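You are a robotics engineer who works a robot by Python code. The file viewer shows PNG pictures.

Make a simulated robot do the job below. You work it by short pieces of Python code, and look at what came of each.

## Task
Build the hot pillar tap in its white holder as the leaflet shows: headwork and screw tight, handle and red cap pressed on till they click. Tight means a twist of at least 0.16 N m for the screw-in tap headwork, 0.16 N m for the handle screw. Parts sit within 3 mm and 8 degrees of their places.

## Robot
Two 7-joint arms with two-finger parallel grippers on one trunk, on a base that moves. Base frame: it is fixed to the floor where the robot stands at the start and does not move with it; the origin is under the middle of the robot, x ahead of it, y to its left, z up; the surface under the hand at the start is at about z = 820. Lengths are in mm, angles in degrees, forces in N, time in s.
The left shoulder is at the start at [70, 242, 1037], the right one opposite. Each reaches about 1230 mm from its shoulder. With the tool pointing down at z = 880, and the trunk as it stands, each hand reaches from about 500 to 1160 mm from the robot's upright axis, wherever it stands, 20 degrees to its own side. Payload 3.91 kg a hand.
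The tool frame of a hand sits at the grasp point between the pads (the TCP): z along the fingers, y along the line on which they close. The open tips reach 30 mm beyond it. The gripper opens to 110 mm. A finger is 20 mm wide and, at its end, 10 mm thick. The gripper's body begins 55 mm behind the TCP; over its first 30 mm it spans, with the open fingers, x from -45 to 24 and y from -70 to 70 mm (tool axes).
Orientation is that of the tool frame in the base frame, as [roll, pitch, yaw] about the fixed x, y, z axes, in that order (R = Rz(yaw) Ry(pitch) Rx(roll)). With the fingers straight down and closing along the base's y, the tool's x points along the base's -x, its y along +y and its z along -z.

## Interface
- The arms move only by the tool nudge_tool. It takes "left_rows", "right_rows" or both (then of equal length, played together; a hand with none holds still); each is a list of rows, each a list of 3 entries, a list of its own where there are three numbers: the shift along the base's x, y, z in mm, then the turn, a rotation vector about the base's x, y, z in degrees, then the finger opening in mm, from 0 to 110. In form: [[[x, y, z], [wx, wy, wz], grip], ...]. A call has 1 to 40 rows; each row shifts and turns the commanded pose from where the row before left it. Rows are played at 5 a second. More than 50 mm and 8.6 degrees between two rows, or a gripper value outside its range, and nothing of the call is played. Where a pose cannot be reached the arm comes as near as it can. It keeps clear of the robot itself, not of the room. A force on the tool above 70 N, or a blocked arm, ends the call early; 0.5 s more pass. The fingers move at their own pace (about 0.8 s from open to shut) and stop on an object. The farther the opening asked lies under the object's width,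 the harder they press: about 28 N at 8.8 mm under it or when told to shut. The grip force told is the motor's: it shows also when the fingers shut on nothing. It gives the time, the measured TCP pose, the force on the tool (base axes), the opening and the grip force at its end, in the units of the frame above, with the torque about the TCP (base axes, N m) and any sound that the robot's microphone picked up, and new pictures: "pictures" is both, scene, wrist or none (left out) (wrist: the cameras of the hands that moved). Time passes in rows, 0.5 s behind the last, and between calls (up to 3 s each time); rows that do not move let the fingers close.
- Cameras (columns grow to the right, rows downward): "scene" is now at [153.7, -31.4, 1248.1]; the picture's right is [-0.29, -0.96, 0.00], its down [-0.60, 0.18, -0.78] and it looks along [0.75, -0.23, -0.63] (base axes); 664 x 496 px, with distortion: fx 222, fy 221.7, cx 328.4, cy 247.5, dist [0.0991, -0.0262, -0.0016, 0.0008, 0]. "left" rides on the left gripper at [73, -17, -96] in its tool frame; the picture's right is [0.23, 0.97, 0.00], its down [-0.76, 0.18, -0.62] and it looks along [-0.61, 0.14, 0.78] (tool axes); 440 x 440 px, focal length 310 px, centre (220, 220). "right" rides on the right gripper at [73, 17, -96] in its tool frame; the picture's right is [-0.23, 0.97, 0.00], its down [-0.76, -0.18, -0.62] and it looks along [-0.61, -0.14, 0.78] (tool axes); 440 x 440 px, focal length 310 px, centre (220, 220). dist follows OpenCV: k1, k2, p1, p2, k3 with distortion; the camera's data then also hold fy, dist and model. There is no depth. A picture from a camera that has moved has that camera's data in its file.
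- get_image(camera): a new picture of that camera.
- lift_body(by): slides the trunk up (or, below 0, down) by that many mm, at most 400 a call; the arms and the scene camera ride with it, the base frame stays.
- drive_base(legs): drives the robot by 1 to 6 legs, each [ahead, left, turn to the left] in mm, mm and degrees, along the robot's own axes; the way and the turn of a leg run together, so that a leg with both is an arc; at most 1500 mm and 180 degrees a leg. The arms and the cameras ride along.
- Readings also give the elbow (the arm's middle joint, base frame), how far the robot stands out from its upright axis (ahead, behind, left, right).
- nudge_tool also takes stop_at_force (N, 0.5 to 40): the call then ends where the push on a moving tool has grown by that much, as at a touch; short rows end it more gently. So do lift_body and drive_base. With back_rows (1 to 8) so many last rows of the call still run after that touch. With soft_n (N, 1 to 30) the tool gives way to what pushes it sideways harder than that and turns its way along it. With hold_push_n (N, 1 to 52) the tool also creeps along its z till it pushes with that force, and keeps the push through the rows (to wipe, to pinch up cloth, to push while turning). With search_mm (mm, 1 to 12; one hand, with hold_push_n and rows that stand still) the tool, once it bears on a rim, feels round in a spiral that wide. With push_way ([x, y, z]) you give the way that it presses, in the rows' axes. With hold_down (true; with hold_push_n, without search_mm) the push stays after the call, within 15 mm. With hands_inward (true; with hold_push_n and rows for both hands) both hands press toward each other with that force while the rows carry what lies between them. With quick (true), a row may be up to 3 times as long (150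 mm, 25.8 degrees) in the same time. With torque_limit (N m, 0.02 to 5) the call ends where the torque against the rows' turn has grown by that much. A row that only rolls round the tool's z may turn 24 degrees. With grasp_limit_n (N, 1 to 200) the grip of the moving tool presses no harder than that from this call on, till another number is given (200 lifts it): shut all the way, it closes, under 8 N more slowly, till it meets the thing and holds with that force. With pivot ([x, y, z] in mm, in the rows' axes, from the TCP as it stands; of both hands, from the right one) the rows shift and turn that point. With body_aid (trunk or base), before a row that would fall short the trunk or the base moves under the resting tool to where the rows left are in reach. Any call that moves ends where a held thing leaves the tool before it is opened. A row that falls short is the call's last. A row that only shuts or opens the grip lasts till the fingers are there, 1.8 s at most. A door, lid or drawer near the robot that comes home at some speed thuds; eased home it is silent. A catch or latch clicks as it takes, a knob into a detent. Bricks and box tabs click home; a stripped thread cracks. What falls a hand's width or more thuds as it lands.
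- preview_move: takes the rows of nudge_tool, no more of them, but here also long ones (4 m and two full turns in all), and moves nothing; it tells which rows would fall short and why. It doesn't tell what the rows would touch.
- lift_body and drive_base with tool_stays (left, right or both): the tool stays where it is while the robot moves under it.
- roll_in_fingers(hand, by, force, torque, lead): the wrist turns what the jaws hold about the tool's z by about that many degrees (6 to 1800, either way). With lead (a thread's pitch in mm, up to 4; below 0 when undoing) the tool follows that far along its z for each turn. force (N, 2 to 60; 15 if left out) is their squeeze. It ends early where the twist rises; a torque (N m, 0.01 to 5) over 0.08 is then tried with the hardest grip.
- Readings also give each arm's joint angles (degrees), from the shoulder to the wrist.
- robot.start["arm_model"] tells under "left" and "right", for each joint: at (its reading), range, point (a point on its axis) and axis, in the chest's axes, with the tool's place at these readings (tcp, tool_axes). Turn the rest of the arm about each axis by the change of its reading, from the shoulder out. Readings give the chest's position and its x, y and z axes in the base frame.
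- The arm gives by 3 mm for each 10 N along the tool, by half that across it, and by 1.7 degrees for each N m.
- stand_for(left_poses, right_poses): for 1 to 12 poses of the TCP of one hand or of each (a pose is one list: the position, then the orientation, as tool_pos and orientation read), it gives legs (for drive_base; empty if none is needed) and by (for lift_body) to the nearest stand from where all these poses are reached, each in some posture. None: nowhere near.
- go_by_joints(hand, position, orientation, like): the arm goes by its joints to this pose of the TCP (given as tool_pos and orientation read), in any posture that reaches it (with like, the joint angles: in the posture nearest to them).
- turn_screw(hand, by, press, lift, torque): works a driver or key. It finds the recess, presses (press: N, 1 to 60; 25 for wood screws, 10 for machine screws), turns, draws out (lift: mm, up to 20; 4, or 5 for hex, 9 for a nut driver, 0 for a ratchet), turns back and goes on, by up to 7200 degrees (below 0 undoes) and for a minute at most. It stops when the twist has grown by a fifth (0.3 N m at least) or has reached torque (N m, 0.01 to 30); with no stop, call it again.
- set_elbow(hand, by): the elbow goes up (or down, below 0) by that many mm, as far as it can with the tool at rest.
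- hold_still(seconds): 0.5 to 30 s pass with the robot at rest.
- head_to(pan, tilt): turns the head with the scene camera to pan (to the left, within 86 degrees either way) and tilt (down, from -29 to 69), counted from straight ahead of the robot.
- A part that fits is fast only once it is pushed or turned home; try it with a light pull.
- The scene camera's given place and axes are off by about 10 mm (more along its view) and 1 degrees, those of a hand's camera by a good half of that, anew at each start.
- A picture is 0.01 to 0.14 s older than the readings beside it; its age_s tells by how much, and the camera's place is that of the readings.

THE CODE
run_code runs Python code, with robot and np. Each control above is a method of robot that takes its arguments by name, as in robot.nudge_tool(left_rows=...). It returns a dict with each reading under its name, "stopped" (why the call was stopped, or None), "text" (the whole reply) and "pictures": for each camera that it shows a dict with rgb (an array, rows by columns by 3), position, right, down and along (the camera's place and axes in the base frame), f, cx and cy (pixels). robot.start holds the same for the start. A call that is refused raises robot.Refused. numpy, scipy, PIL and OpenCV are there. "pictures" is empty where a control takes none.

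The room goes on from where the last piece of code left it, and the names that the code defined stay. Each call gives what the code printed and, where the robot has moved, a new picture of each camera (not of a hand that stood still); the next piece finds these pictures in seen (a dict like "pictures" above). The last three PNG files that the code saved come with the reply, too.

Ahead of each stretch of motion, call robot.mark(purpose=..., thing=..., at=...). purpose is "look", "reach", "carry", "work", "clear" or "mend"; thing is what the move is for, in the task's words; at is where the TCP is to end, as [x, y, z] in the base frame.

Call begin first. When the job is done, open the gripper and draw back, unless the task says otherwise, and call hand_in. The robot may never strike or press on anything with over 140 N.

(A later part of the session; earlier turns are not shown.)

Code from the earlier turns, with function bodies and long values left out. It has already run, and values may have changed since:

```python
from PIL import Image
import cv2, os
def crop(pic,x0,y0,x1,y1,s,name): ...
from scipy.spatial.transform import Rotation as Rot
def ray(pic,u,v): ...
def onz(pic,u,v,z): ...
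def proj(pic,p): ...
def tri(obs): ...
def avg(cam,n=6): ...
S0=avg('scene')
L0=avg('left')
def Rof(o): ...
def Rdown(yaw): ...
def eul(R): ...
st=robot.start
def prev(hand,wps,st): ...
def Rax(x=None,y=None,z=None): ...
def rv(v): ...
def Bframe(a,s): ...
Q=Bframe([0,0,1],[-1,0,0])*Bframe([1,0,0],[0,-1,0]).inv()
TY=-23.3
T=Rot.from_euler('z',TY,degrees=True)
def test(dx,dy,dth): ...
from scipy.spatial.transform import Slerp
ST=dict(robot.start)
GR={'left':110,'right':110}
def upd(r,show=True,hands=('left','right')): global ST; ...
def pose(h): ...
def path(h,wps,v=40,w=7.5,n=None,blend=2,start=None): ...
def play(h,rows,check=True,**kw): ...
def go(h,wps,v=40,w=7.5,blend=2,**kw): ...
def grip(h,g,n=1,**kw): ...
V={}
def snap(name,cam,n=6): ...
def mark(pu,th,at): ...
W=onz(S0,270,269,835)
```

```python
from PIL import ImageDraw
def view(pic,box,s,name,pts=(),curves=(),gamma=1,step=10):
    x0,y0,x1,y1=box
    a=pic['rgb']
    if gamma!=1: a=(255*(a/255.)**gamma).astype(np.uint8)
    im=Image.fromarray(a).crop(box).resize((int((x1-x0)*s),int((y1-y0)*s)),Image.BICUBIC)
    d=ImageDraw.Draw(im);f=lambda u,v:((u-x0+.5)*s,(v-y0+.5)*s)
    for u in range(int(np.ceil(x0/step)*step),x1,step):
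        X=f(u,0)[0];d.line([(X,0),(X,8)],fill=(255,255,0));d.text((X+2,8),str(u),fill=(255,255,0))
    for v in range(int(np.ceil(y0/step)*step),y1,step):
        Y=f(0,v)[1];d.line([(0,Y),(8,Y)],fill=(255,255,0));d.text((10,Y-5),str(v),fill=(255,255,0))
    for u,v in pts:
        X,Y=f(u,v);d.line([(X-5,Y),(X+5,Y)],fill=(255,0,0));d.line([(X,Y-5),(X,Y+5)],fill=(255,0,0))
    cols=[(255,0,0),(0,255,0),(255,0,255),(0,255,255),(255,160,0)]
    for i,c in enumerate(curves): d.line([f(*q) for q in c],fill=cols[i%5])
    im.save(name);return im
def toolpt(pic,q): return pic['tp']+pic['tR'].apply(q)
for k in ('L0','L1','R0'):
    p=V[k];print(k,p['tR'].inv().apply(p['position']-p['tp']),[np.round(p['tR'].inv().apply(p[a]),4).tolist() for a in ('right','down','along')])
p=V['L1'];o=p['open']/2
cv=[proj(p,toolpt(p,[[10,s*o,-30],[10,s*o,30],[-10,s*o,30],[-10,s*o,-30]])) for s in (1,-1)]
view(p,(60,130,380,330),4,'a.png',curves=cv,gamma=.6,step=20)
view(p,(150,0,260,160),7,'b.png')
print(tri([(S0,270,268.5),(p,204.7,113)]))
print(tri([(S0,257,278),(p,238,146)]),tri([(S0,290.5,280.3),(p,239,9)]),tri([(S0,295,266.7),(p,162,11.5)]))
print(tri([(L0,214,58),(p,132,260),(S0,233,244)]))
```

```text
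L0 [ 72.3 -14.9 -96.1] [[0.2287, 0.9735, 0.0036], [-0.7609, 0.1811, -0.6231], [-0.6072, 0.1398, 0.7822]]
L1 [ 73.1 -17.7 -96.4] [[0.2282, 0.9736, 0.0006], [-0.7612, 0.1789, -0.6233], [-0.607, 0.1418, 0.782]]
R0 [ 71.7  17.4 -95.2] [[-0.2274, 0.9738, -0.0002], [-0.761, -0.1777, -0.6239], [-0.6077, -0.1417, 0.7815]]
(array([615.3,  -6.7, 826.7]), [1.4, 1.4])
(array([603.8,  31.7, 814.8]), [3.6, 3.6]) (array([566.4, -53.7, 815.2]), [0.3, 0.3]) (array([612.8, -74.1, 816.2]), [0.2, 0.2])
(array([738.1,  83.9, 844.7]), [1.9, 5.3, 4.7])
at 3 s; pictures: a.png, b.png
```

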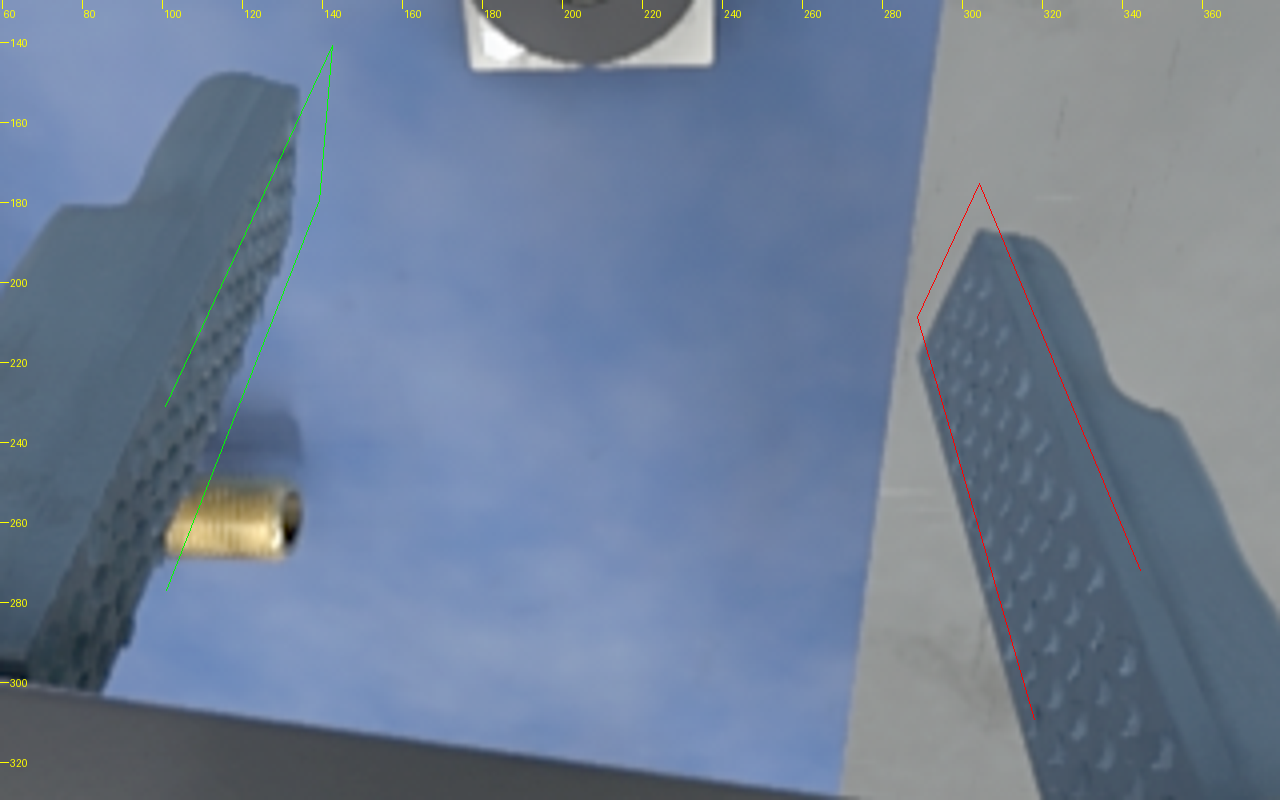

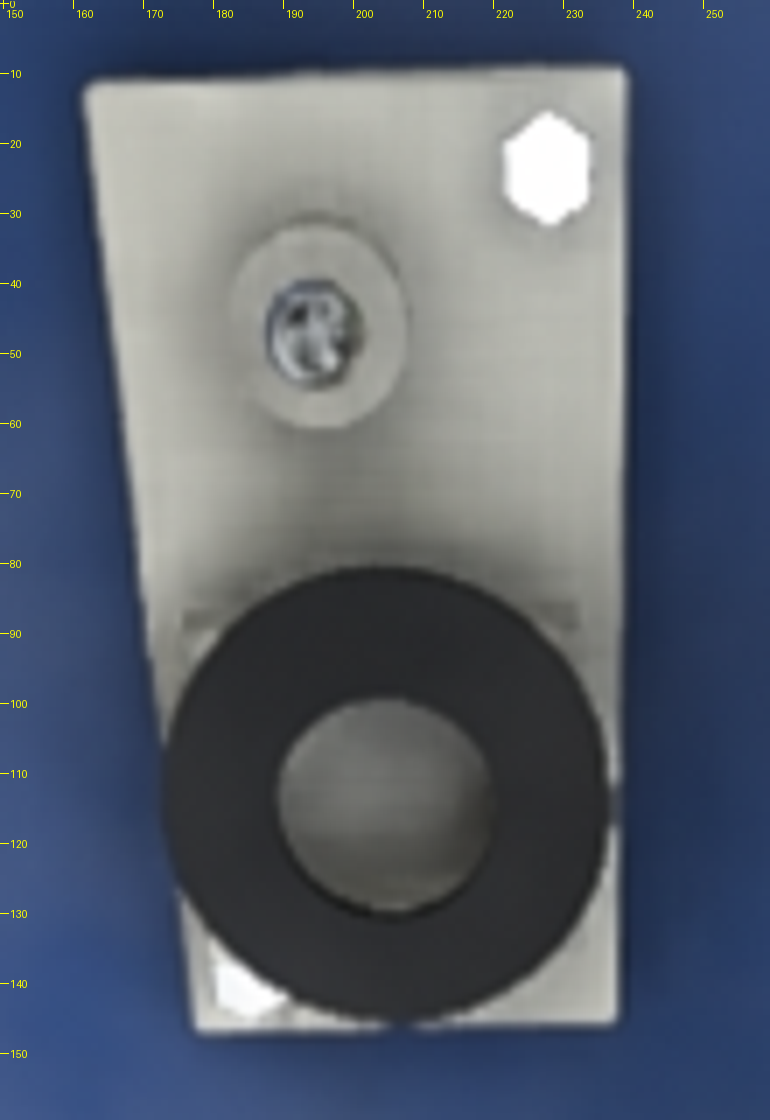

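```python
go('left',[([612,-8,900],Rdown(TY+90),64)],v=30)
p=snap('L2','left');s=snap('S2','scene')
view(p,(100,0,340,260),4.5,'a.png',gamma=.7)
a=view(V['L0'],(40,120,120,220),8,'x.png',gamma=.55);b=view(V['L0'],(305,175,385,275),8,'x.png',gamma=.55)
c=view(V['R0'],(60,160,140,260),8,'x.png',gamma=.55);d=view(V['R0'],(335,95,415,195),8,'x.png',gamma=.55)
def tile(ims,name,cols=None):
    cols=cols or len(ims);w=max(i.width for i in ims);h=max(i.height for i in ims)
    o=Image.new('RGB',(w*cols,h*((len(ims)+cols-1)//cols)))
    for k,i in enumerate(ims): o.paste(i,(w*(k%cols),h*(k//cols)))
    o.save(name)
os.remove('x.png')
tile([a,b],'b.png');tile([c,d],'c.png')
```

```text
t 4.2 stopped: None
left pos [612.5, -8.8, 900.9] ori [180.0, 0.3, -113.4] F [0.8, -0.7, -0.3] M [-0.01, -0.03, 0.0] open 64.1 gf 0.1 
   q [101.3, 31.1, -95.4, 119.2, -81.9, 85.7, -26.1] elbow [544.8, 490.4, 1129.6]
  * left joints allow a turn about the tool's z of [140.0, -200.0]
at 4 s; pictures: scene, left, a.png, b.png, c.png
```

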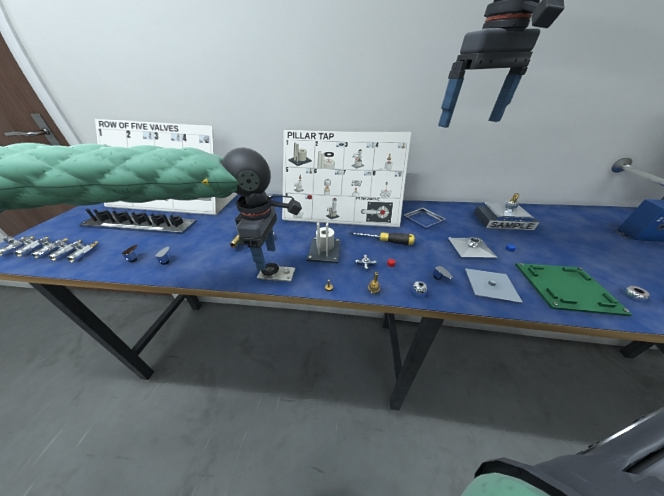

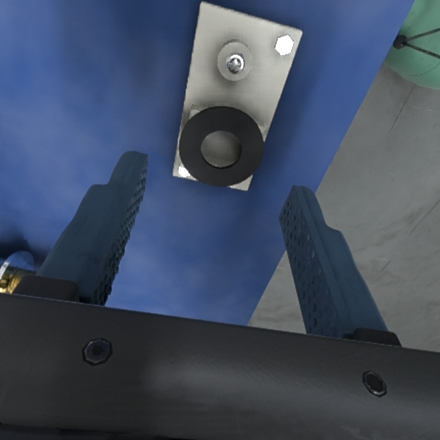

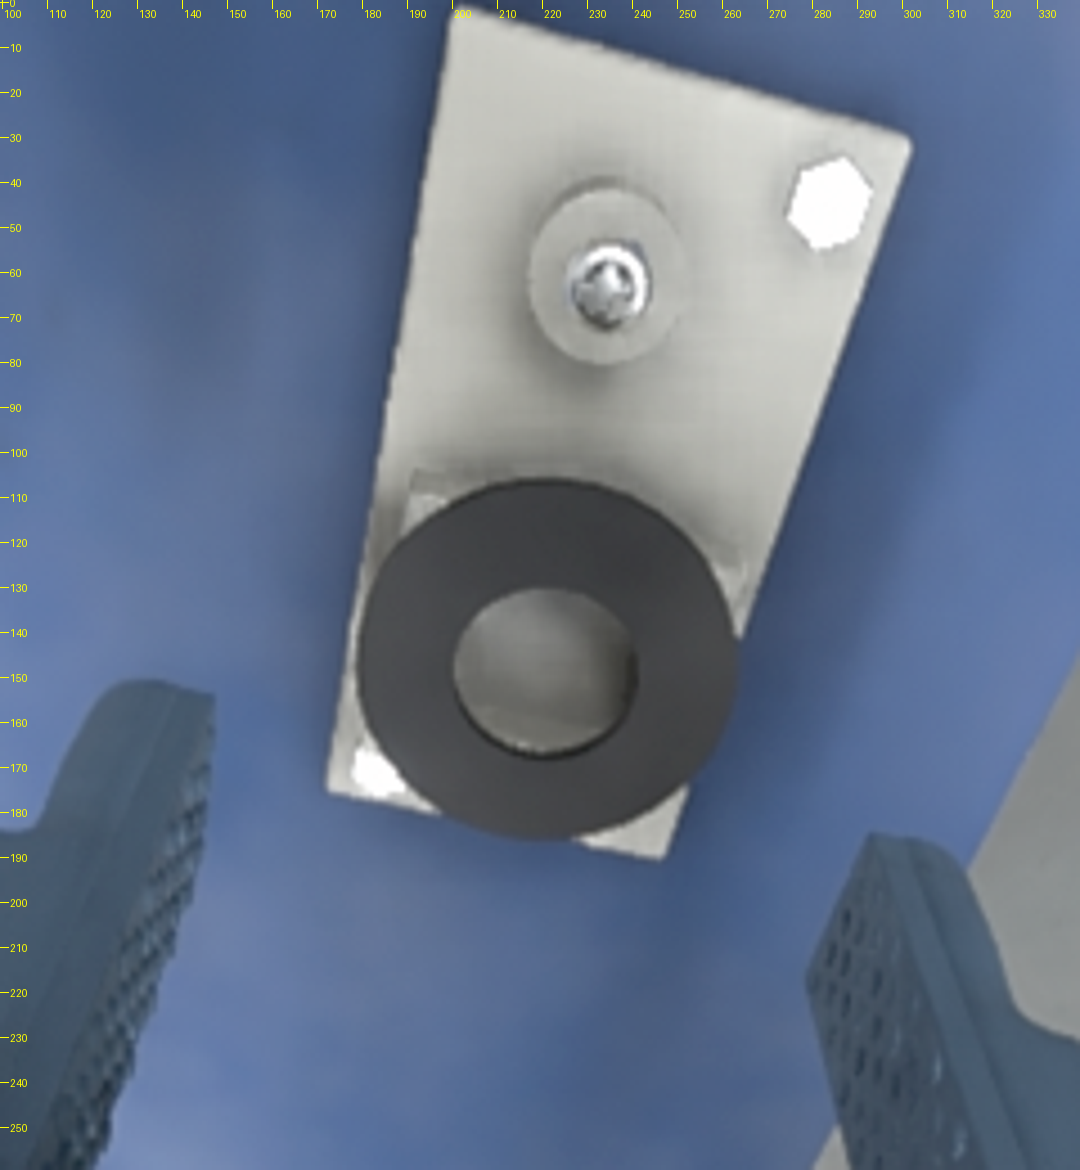

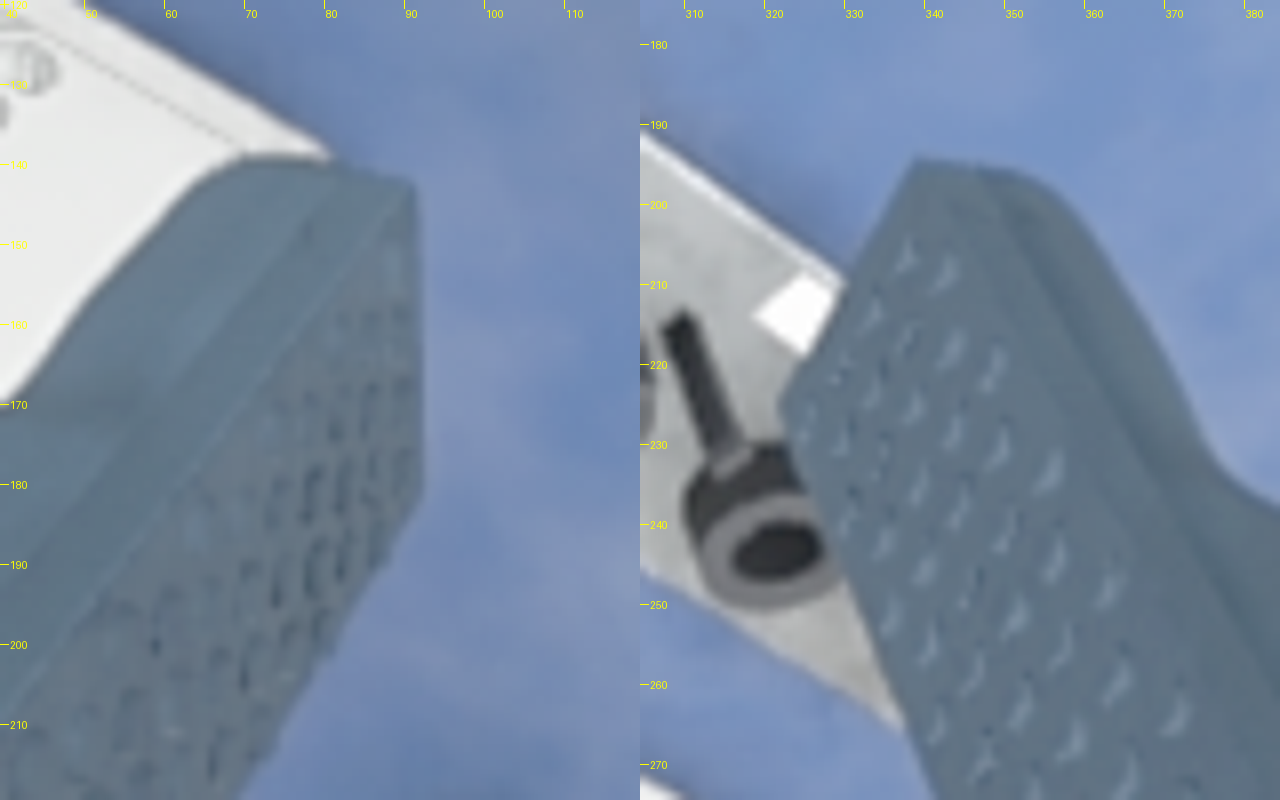

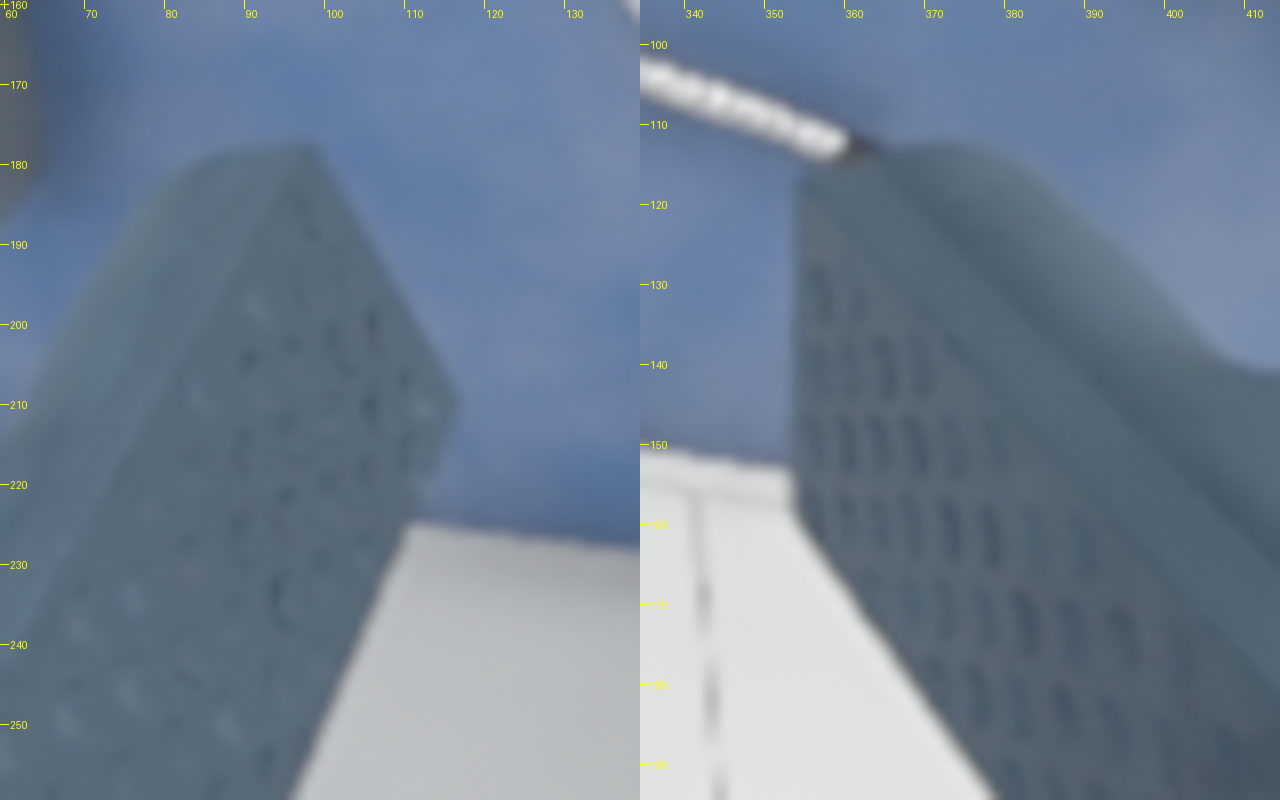

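```python
from scipy.optimize import least_squares
def nomR(r,d,a):
    U,_,Wt=np.linalg.svd(np.array([r,d,a]).T);return Rot.from_matrix(U@Wt)
NOM={'left':(np.array([73.,-17,-96]),nomR([.228,.9737,0],[-.761,.178,-.6235],[-.607,.142,.782])),
     'right':(np.array([73.,17,-96]),nomR([-.228,.9737,0],[-.761,-.178,-.6235],[-.607,-.142,.782]))}
def fused(p):
    c,Rc=NOM[p['cam']];Rw=nomR(p['right'],p['down'],p['along'])
    R2=Rw*Rc.inv();R=Rot.concatenate([R2,p['tR']]).mean()
    return (p['tp']+p['position']-R2.apply(c))/2,R
for k in ('L0','L1','L2','R0'):
    p=V[k];c,Rc=NOM[p['cam']];R2=nomR(p['right'],p['down'],p['along'])*Rc.inv()
    print(k,p['tp'],p['position']-R2.apply(c),np.round(eul(p['tR']),2).tolist(),np.round(eul(R2),2).tolist())
print(V['S0']['position'],V['S2']['position'],V['S0']['along'].tolist(),V['S2']['along'].tolist())
FO=[('left',110,-1,1,91.5,142),('left',110,-1,-1,92.5,182),('left',110,1,1,338.8,194),('left',110,1,-1,321.5,224.5),
('left',75,-1,1,134,151),('left',75,1,1,304.3,186.7),('left',75,1,-1,289,218),
('left',64,-1,1,147.3,153.7),('left',64,1,1,292.8,184.3),('left',64,1,-1,278.3,216.5),
('right',110,-1,1,98.8,177),('right',110,-1,-1,117.2,209.5),('right',110,1,1,354,115.5),('right',110,1,-1,353.3,158.5)]
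OB={'c1':{'L1':(237.7,145.6),'L2':(247,190.4),'S0':(256.5,277.8)},'c2':{'L1':(239.3,9),'L2':(302.5,30.5),'S0':(290.5,280)},
'c3':{'L1':(161.3,11.6),'L2':(200,.5),'S0':(295,266.7)},'c4':{'L1':(177.4,147.2),'L2':(172.2,175.3)},
'bolt':{'L1':(227.7,23.6),'L2':(283.7,44.5),'S0':(288.4,276.5)},'screw':{'L1':(194.4,47.2),'L2':(234.7,62.8)},
'washer':{'L1':(204.7,114.2),'L2':(220.6,148.6),'S0':(269.6,268.3)},
'hbBR':{'S0':(337.4,239.4),'R0':(408.3,85.3)},'leafBR':{'S0':(400,226.2),'R0':(242,136.5)}}
CAL={c:np.zeros(6) for c in ('left','right','scene')};DV={};PT={}
def campose(k,cal=None,dv=None):
    p=V[k];cal=CAL[p['cam']] if cal is None else cal;dv=DV.get(k,np.zeros(6)) if dv is None else dv
    if p['cam']=='scene':
        if 'f0' not in p: p['f0']=(np.array(p['position']),nomR(p['right'],p['down'],p['along']))
        o,R=p['f0'];return o+cal[:3]+dv[:3],rv(dv[3:])*R*rv(cal[3:])
    if 'f0' not in p: p['f0']=fused(p)
    t,R=p['f0'];t=t+dv[:3];R=rv(dv[3:])*R;c,Rc=NOM[p['cam']]
    return t+R.apply(c+cal[:3]),R*Rc*rv(cal[3:])
def C(k,cal=None,dv=None):
    o,R=campose(k,cal,dv);M=R.as_matrix();q=dict(V[k]);q.update(position=o,right=M[:,0],down=M[:,1],along=M[:,2])
    if q['cam']!='scene':
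        d=DV.get(k,np.zeros(6)) if dv is None else dv
        q['tp']=q['f0'][0]+d[:3];q['tR']=rv(d[3:])*q['f0'][1]
    return q
def CT(cam,cal=None,rgb=None):
    cal=CAL[cam] if cal is None else cal;c,Rc=NOM[cam];M=(Rc*rv(cal[3:])).as_matrix()
    return dict(position=c+cal[:3],right=M[:,0],down=M[:,1],along=M[:,2],f=310.,cx=220.,cy=220.,rgb=rgb)
TO=[]  # tool points seen by another camera: (view, hand-view key for the pose, toolpoint, u,v)
def BA(verbose=True):
    global FW
    ks=sorted({k for o in OB.values() for k in o}|{t[0] for t in TO}|{t[1] for t in TO});ns=list(OB);cams=['left','right','scene']
    x0=np.concatenate([CAL[c] for c in cams]+[[10,0]]+[DV.get(k,np.zeros(6)) for k in ks]+[tri([(C(k),*uv) for k,uv in OB[n].items()])[0] for n in ns])
    def un(x):
        return {c:x[6*i:6*i+6] for i,c in enumerate(cams)},x[18:20],{k:x[20+6*i:26+6*i] for i,k in enumerate(ks)},{n:x[20+6*len(ks)+3*i:][:3] for i,n in enumerate(ns)}
    def res(x,lab=None):
        cal,fw,dv,pt=un(x);r=[]
        for c in cams: r+=list(cal[c]/([7,7,7,.7,.7,.7] if c=='scene' else [4,4,4,.45,.45,.45]))
        r+=[(fw[0]-10)/.7,fw[1]/.5]
        for k in ks: r+=list(dv[k]/[.6,.6,.6,.1,.1,.1])
        cs={k:C(k,cal[V[k]['cam']],dv[k]) for k in ks};ct={c:CT(c,cal[c]) for c in cams[:2]}
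        for c,o,sy,sx,u,v in FO:
            e=proj(ct[c],[sx*fw[0],sy*(o/2+fw[1]),30])-[u,v];r+=list(e/.5)
            if lab is not None: lab.append((f'f{c}{o}{sy}{sx}',e))
        for n in ns:
            for k,uv in OB[n].items():
                e=proj(cs[k],pt[n])-uv;r+=list(e/.45)
                if lab is not None: lab.append((n+k,e))
        for k,hk,q,u,v in TO:
            e=proj(cs[k],toolpt(cs[hk],q))-[u,v];r+=list(e/.5)
            if lab is not None: lab.append((k+hk,e))
        return np.array(r)
    s=least_squares(res,x0,loss='soft_l1',f_scale=2);cal,FW,dv,pt=un(s.x);CAL.update(cal);DV.update(dv);PT.update(pt)
    sd=un(np.sqrt(np.diag(np.linalg.inv(s.jac.T@s.jac))))
    lab=[];res(s.x,lab)
    for c in cams: print(c,np.round(cal[c],2).tolist(),'sd',np.round(sd[0][c],2).tolist())
    print('fw',FW,'cost',round(s.cost,1),'big',[(a,e) for a,e in lab if np.abs(e).max()>.9])
    if verbose:
        for n in ns: print(n,pt[n],sd[3][n])
        print({k:dv[k] for k in ks})
BA()
```

```text
L0 [ 734.6   86.4 1143.3] [ 735.3   88.2 1143.4] [179.8, -0.1, -180.0] [-179.99, -0.08, -179.95]
L1 [601.2  -7.2 964.5] [601.7  -7.8 964.9] [-180.0, 0.0, -128.4] [-179.96, -0.0, -128.38]
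L2 [612.5  -8.8 900.9] [613.6  -7.2 901.6] [180.0, 0.3, -113.4] [-179.87, 0.22, -113.42]
R0 [ 577.6 -463.5 1182. ] [ 579.  -463.1 1181.3] [179.9, -0.1, -180.0] [179.9, -0.07, -179.97]
[ 153.7  -31.4 1248.1] [ 153.2  -31.9 1248.5] [0.7453, -0.2283, -0.6265] [0.7455, -0.228, -0.6263]
left [2.12, 0.3, 5.11, 0.11, 0.09, -0.01] sd [0.89, 0.83, 0.93, 0.35, 0.3, 0.12]
right [-7.06, -2.51, 3.55, 0.12, -0.45, 0.99] sd [0.89, 1.17, 0.86, 0.4, 0.4, 0.13]
scene [3.07, -2.57, -0.1, 0.3, -0.05, 0.11] sd [5.54, 4.8, 5.25, 0.5, 0.44, 0.49]
fw [9.6 1. ] cost 13.5 big []
c1 [600.6  26.3 825.6] [0.7 1.6 2.7]
c2 [564.5 -56.3 826. ] [0.7 0.8 2.7]
c3 [608.4 -75.7 827.4] [0.7 0.8 3.3]
c4 [643.9   6.1 827.8] [1.2 1.8 3.5]
bolt [574.  -53.  830.4] [0.6 0.8 2.7]
screw [597.3 -51.4 840. ] [0.6 0.9 3.3]
washer [610.9 -11.  838.1] [0.7 1.3 2.7]
hbBR [ 690.6 -226.6  830.2] [3.5 2.1 4.5]
leafBR [ 709.9 -461.5  821.8] [4.2 2.7 7.3]
{'L1': array([ 0.2, -0.1,  0.1, -0. , -0. ,  0. ]), 'L2': array([-0.2,  0.1, -0.1,  0. ,  0. , -0. ]), 'R0': array([-0., -0., -0., -0.,  0., -0.]), 'S0': array([ 0., -0., -0.,  0., -0., -0.])}
at 4 s; pictures: none, as the robot has not moved
```

```python
def cur(h):
    p=snap('_'+h,h,1);return fused(p)
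_path=path
def go(h,wps,v=40,w=7.5,blend=2,start=None,**kw): return play(h,_path(h,wps,v,w,blend=blend,start=start or cur(h)),**kw)
mark('reach','black base washer',[611,-11,864])
go('left',[([610.9,-11,864],Rdown(TY-1+90),60)],v=15)
p=snap('L3','left');s=snap('S3','scene');print(fused(p)[0])
view(p,(130,20,350,250),5,'a.png',gamma=.7,pts=[proj(C('L3'),PT[n]) for n in ('c1','c2','c3','c4','bolt','screw','washer')])
view(s,(240,240,310,290),14,'b.png',gamma=.7,pts=[proj(C('S3'),toolpt(C('L3'),[x,y,30])) for x in (-10,10) for y in (-31,31)])
```

```text
t 5.3 stopped: None
left pos [609.3, -9.7, 863.7] ori [180.0, -0.2, -114.0] F [0.3, 0.3, -0.1] M [0.0, 0.0, -0.02] open 59.9 gf 0.1 
   q [99.3, 30.8, -97.6, 119.7, -84.7, 83.4, -25.9] elbow [548.6, 488.7, 1111.3]
  * left joints allow a turn about the tool's z of [140.0, -200.0]
[609.7  -9.  863.6]
at 5 s; pictures: scene, left, a.png, b.png
```

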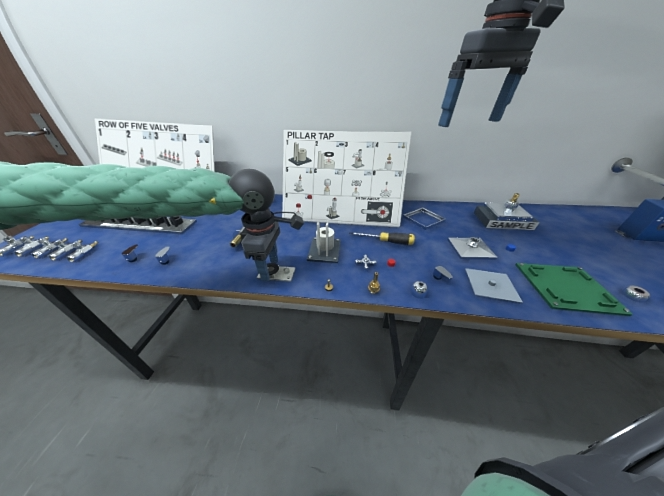

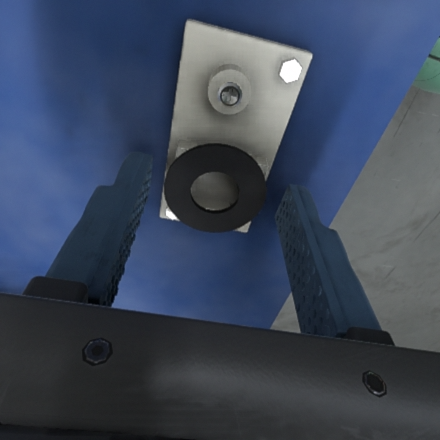

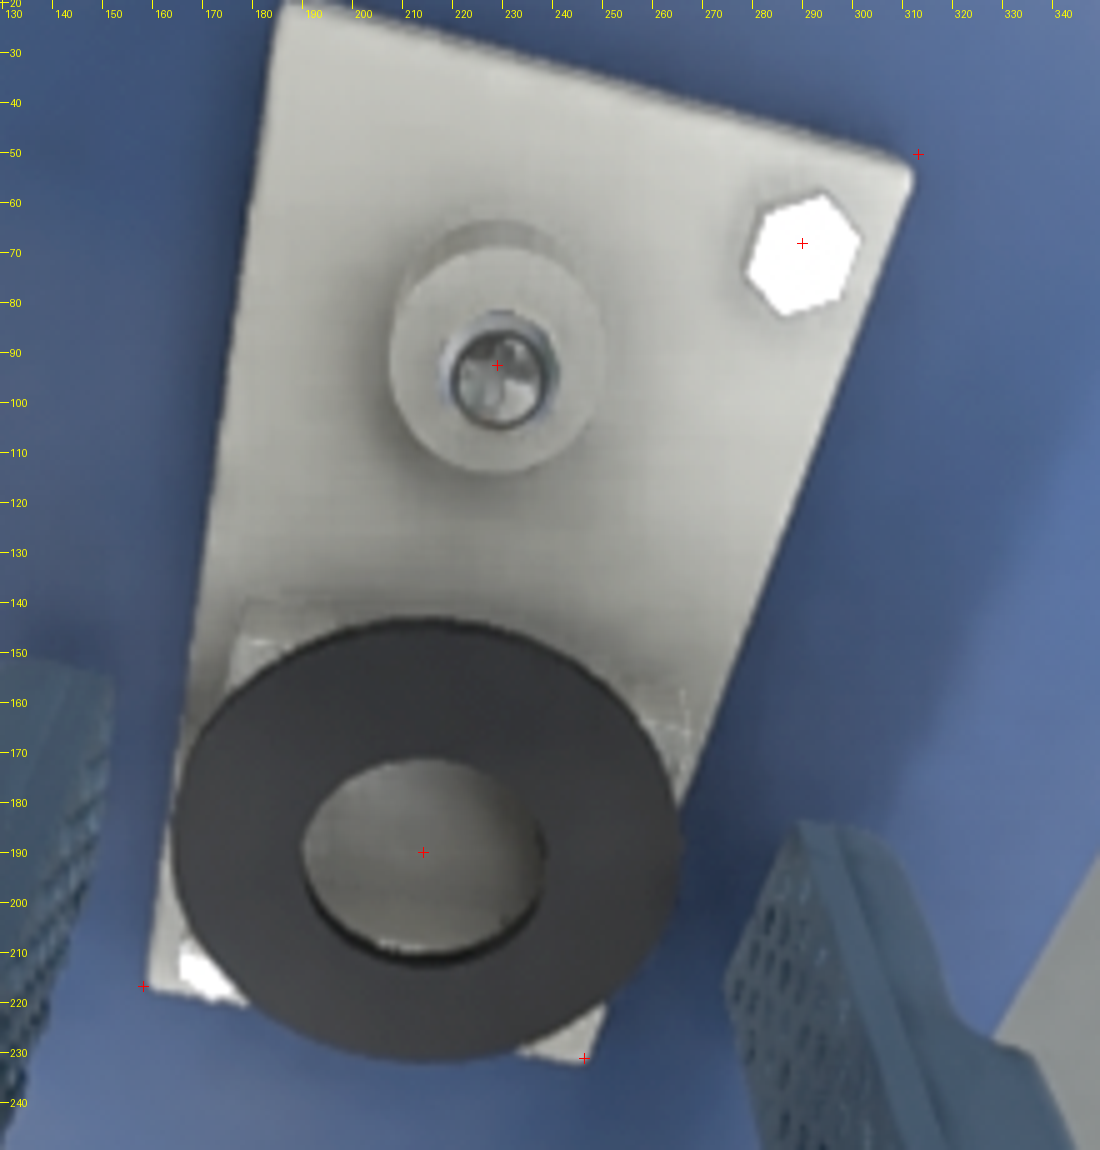

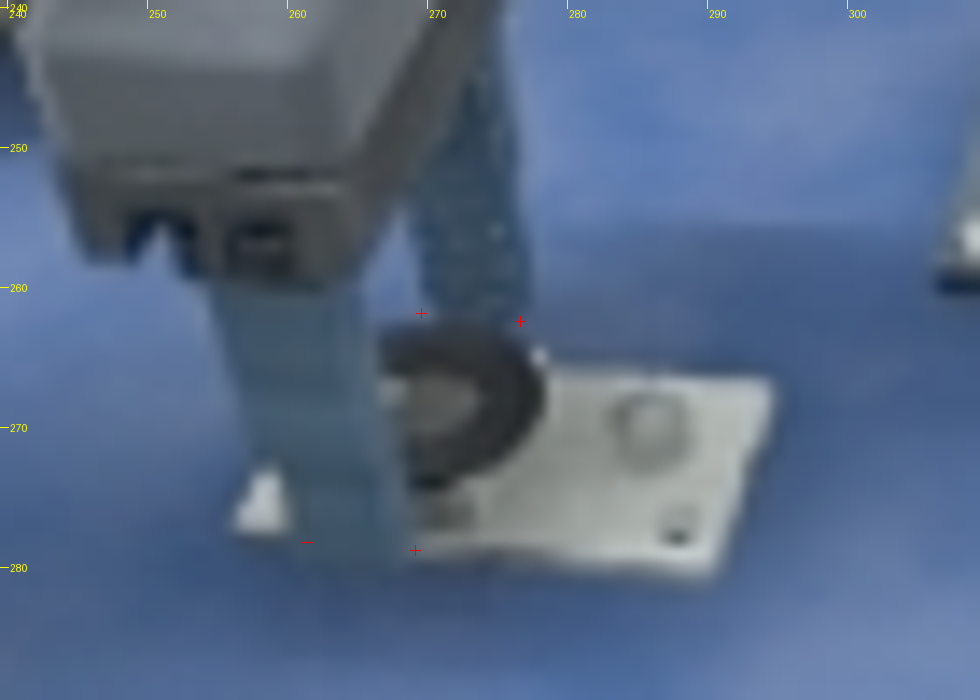

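```python
def circ(c,r,n=60,R=None):
    t=np.linspace(0,2*np.pi,n);q=np.stack([r*np.cos(t),r*np.sin(t),0*t],1)
    return np.array(c,float)+(q if R is None else R.apply(q))
for n,uv in dict(c1=(246.2,232.6),c2=(312.8,53.5),c4=(158.5,217.3),bolt=(290.3,70.4),screw=(229.2,95.4),washer=(214,191)).items(): OB[n]['L3']=uv
FO+=[('left',60,1,1,288.5,183.3),('left',60,1,-1,274.3,215.7),('left',60,-1,1,152.2,154.8)]
BA()
c=C('L3');print(c['tR'].inv().apply(PT['washer']-c['tp']))
tile([view(V[k],(int(u)-60,int(v)-55,int(u)+60,int(v)+55),4.5,'a.png',gamma=.7,curves=[proj(C(k),circ(PT['washer'],r)) for r in (23,11)]) for k in ('L1','L2','L3') for u,v in [proj(C(k),PT['washer'])]],'a.png')
```

```text
left [2.32, 0.22, 5.47, -0.04, 0.1, -0.03] sd [0.78, 0.73, 0.81, 0.3, 0.27, 0.11]
right [-7.09, -2.58, 3.72, 0.11, -0.43, 1.0] sd [0.85, 1.15, 0.78, 0.39, 0.39, 0.13]
scene [3.3, -2.21, -0.14, 0.28, -0.06, 0.13] sd [5.33, 4.78, 5.19, 0.49, 0.44, 0.47]
fw [9.6 0.9] cost 15.5 big []
c1 [600.7  26.7 825.7] [0.5 1.3 1.8]
c2 [564.7 -55.8 825.9] [0.5 0.7 2. ]
c3 [608.5 -75.2 827.3] [0.6 0.6 2.7]
c4 [644.4   7.2 826.4] [0.8 1.3 2.1]
bolt [574.1 -52.5 830.3] [0.5 0.7 2. ]
screw [597.4 -51.1 840.6] [0.4 0.8 2.3]
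washer [611.1 -10.3 837.3] [0.5 1.  1.9]
hbBR [ 691.  -226.2  829.7] [3.4 2.1 4.3]
leafBR [ 710.4 -461.4  821.1] [4.2 2.7 7.2]
{'L1': array([ 0.2,  0.1,  0.1,  0. , -0. ,  0. ]), 'L2': array([-0.2,  0.4, -0.1,  0. ,  0. , -0.1]), 'L3': array([-0. , -0.4,  0. , -0. , -0. ,  0. ]), 'R0': array([-0., -0., -0., -0.,  0., -0.]), 'S0': array([ 0., -0., -0.,  0., -0., -0.])}
[ 0.1 -1.7 26.2]
at 5 s; pictures: a.png
```

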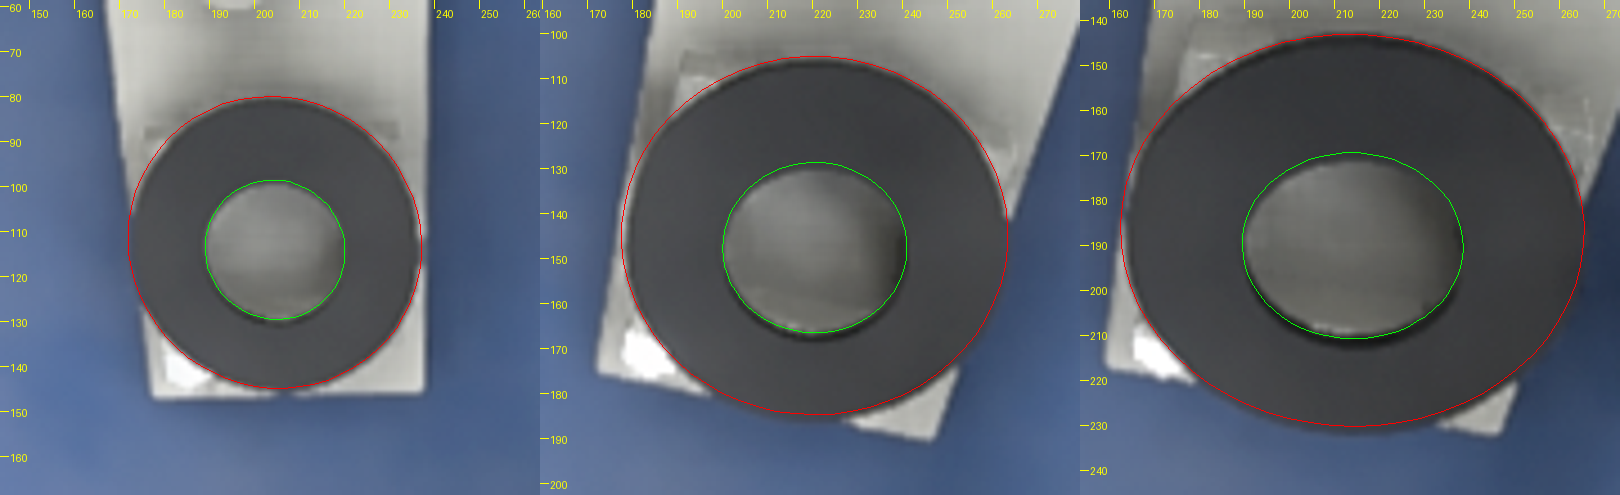

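```python
r=play('left',[[[1.6,-.4,-1.5],[0,0,0],60],[[0,0,0],[0,0,0],0]],grasp_limit_n=8)
p=snap('L4','left')
if 41<ST['left_opening']<48:
    mark('carry','black base washer',[662,-178,915])
    t,R=cur('left')
    go('left',[(t+[0,0,70],None,None),([650,-100,1000],Rdown(TY+135),None),([662,-178,1000],Rdown(TY+180),None)])
    p=snap('L5','left');s=snap('S5','scene')
    view(p,(100,0,340,260),4.5,'a.png',gamma=.8)
```

```text
t 7.0 stopped: None
left pos [611.6, -10.8, 862.2] ori [179.9, 0.0, -113.8] F [-0.3, -0.3, 0.1] M [-0.05, -0.02, -0.04] open 45.7 gf 6.6 
   q [99.2, 30.6, -97.6, 119.3, -84.8, 83.5, -26.0] elbow [548.8, 487.5, 1112.0]
  * left joints allow a turn about the tool's z of [140.0, -200.0]
t 10.7 stopped: None
left pos [661.4, -178.8, 996.5] ori [-179.8, -0.4, -23.6] F [0.2, -0.2, -0.3] M [-0.01, -0.03, 0.0] open 45.7 gf 7.7 
   q [112.5, 11.8, -98.3, 99.1, -69.5, 83.2, 60.9] elbow [566.2, 318.9, 1237.7]
  * left joints allow a turn about the tool's z of [230.0, -150.0]
at 11 s; pictures: scene, left, a.png
```

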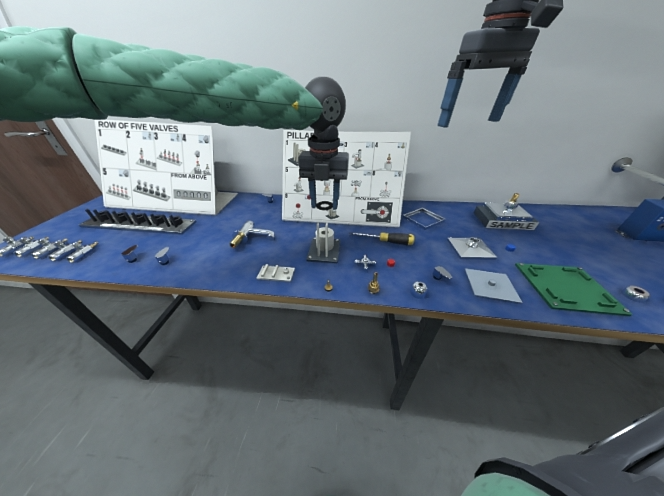

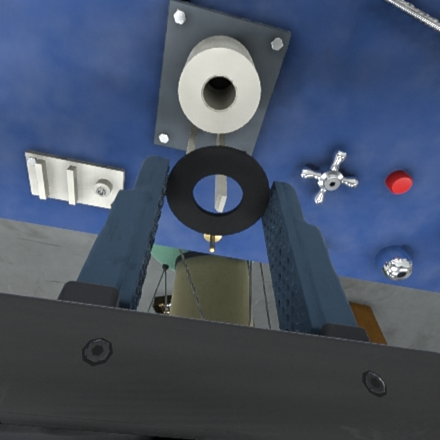

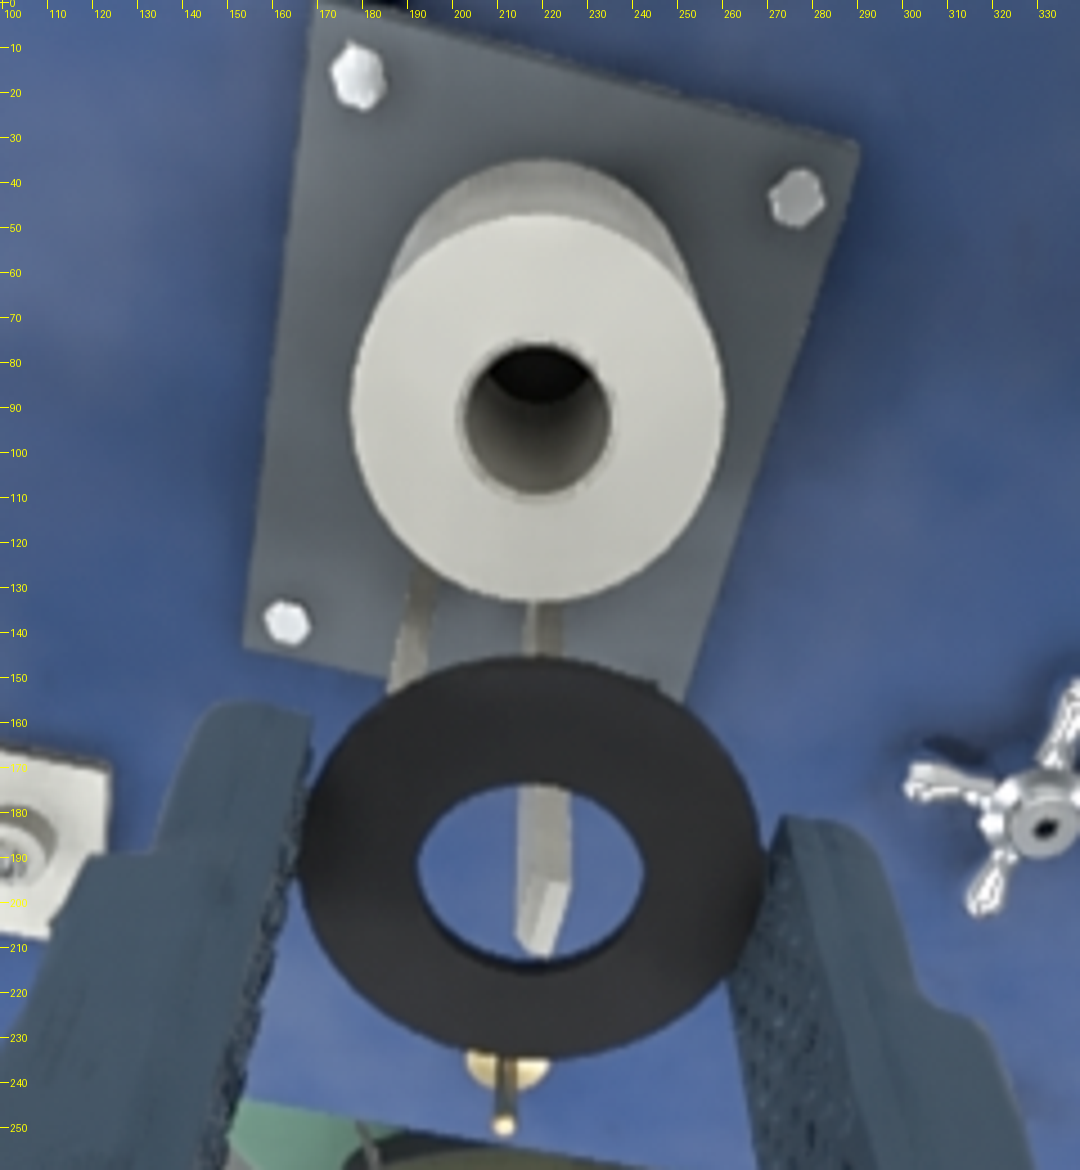

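```python
p=V['L5'];print(fused(p)[0],ST['chest position'],ST['robot x, y, heading'],V['S5']['position'])
c=C('L5')
view(p,(15,140,135,220),10,'a.png',pts=[proj(c,PT[n]) for n in ('c1','c2','c3','c4','bolt','screw')])
view(p,(295,140,425,295),7,'b.png')
view(V['S0'],(300,215,435,305),11,'c.png',step=5)
```

```text
[ 661.9 -178.6  997.4] [8.3, -3.8, 1036.5] [-0.3, 1.4, -0.1] [ 153.5  -33.5 1248.9]
at 11 s; pictures: a.png, b.png, c.png
```

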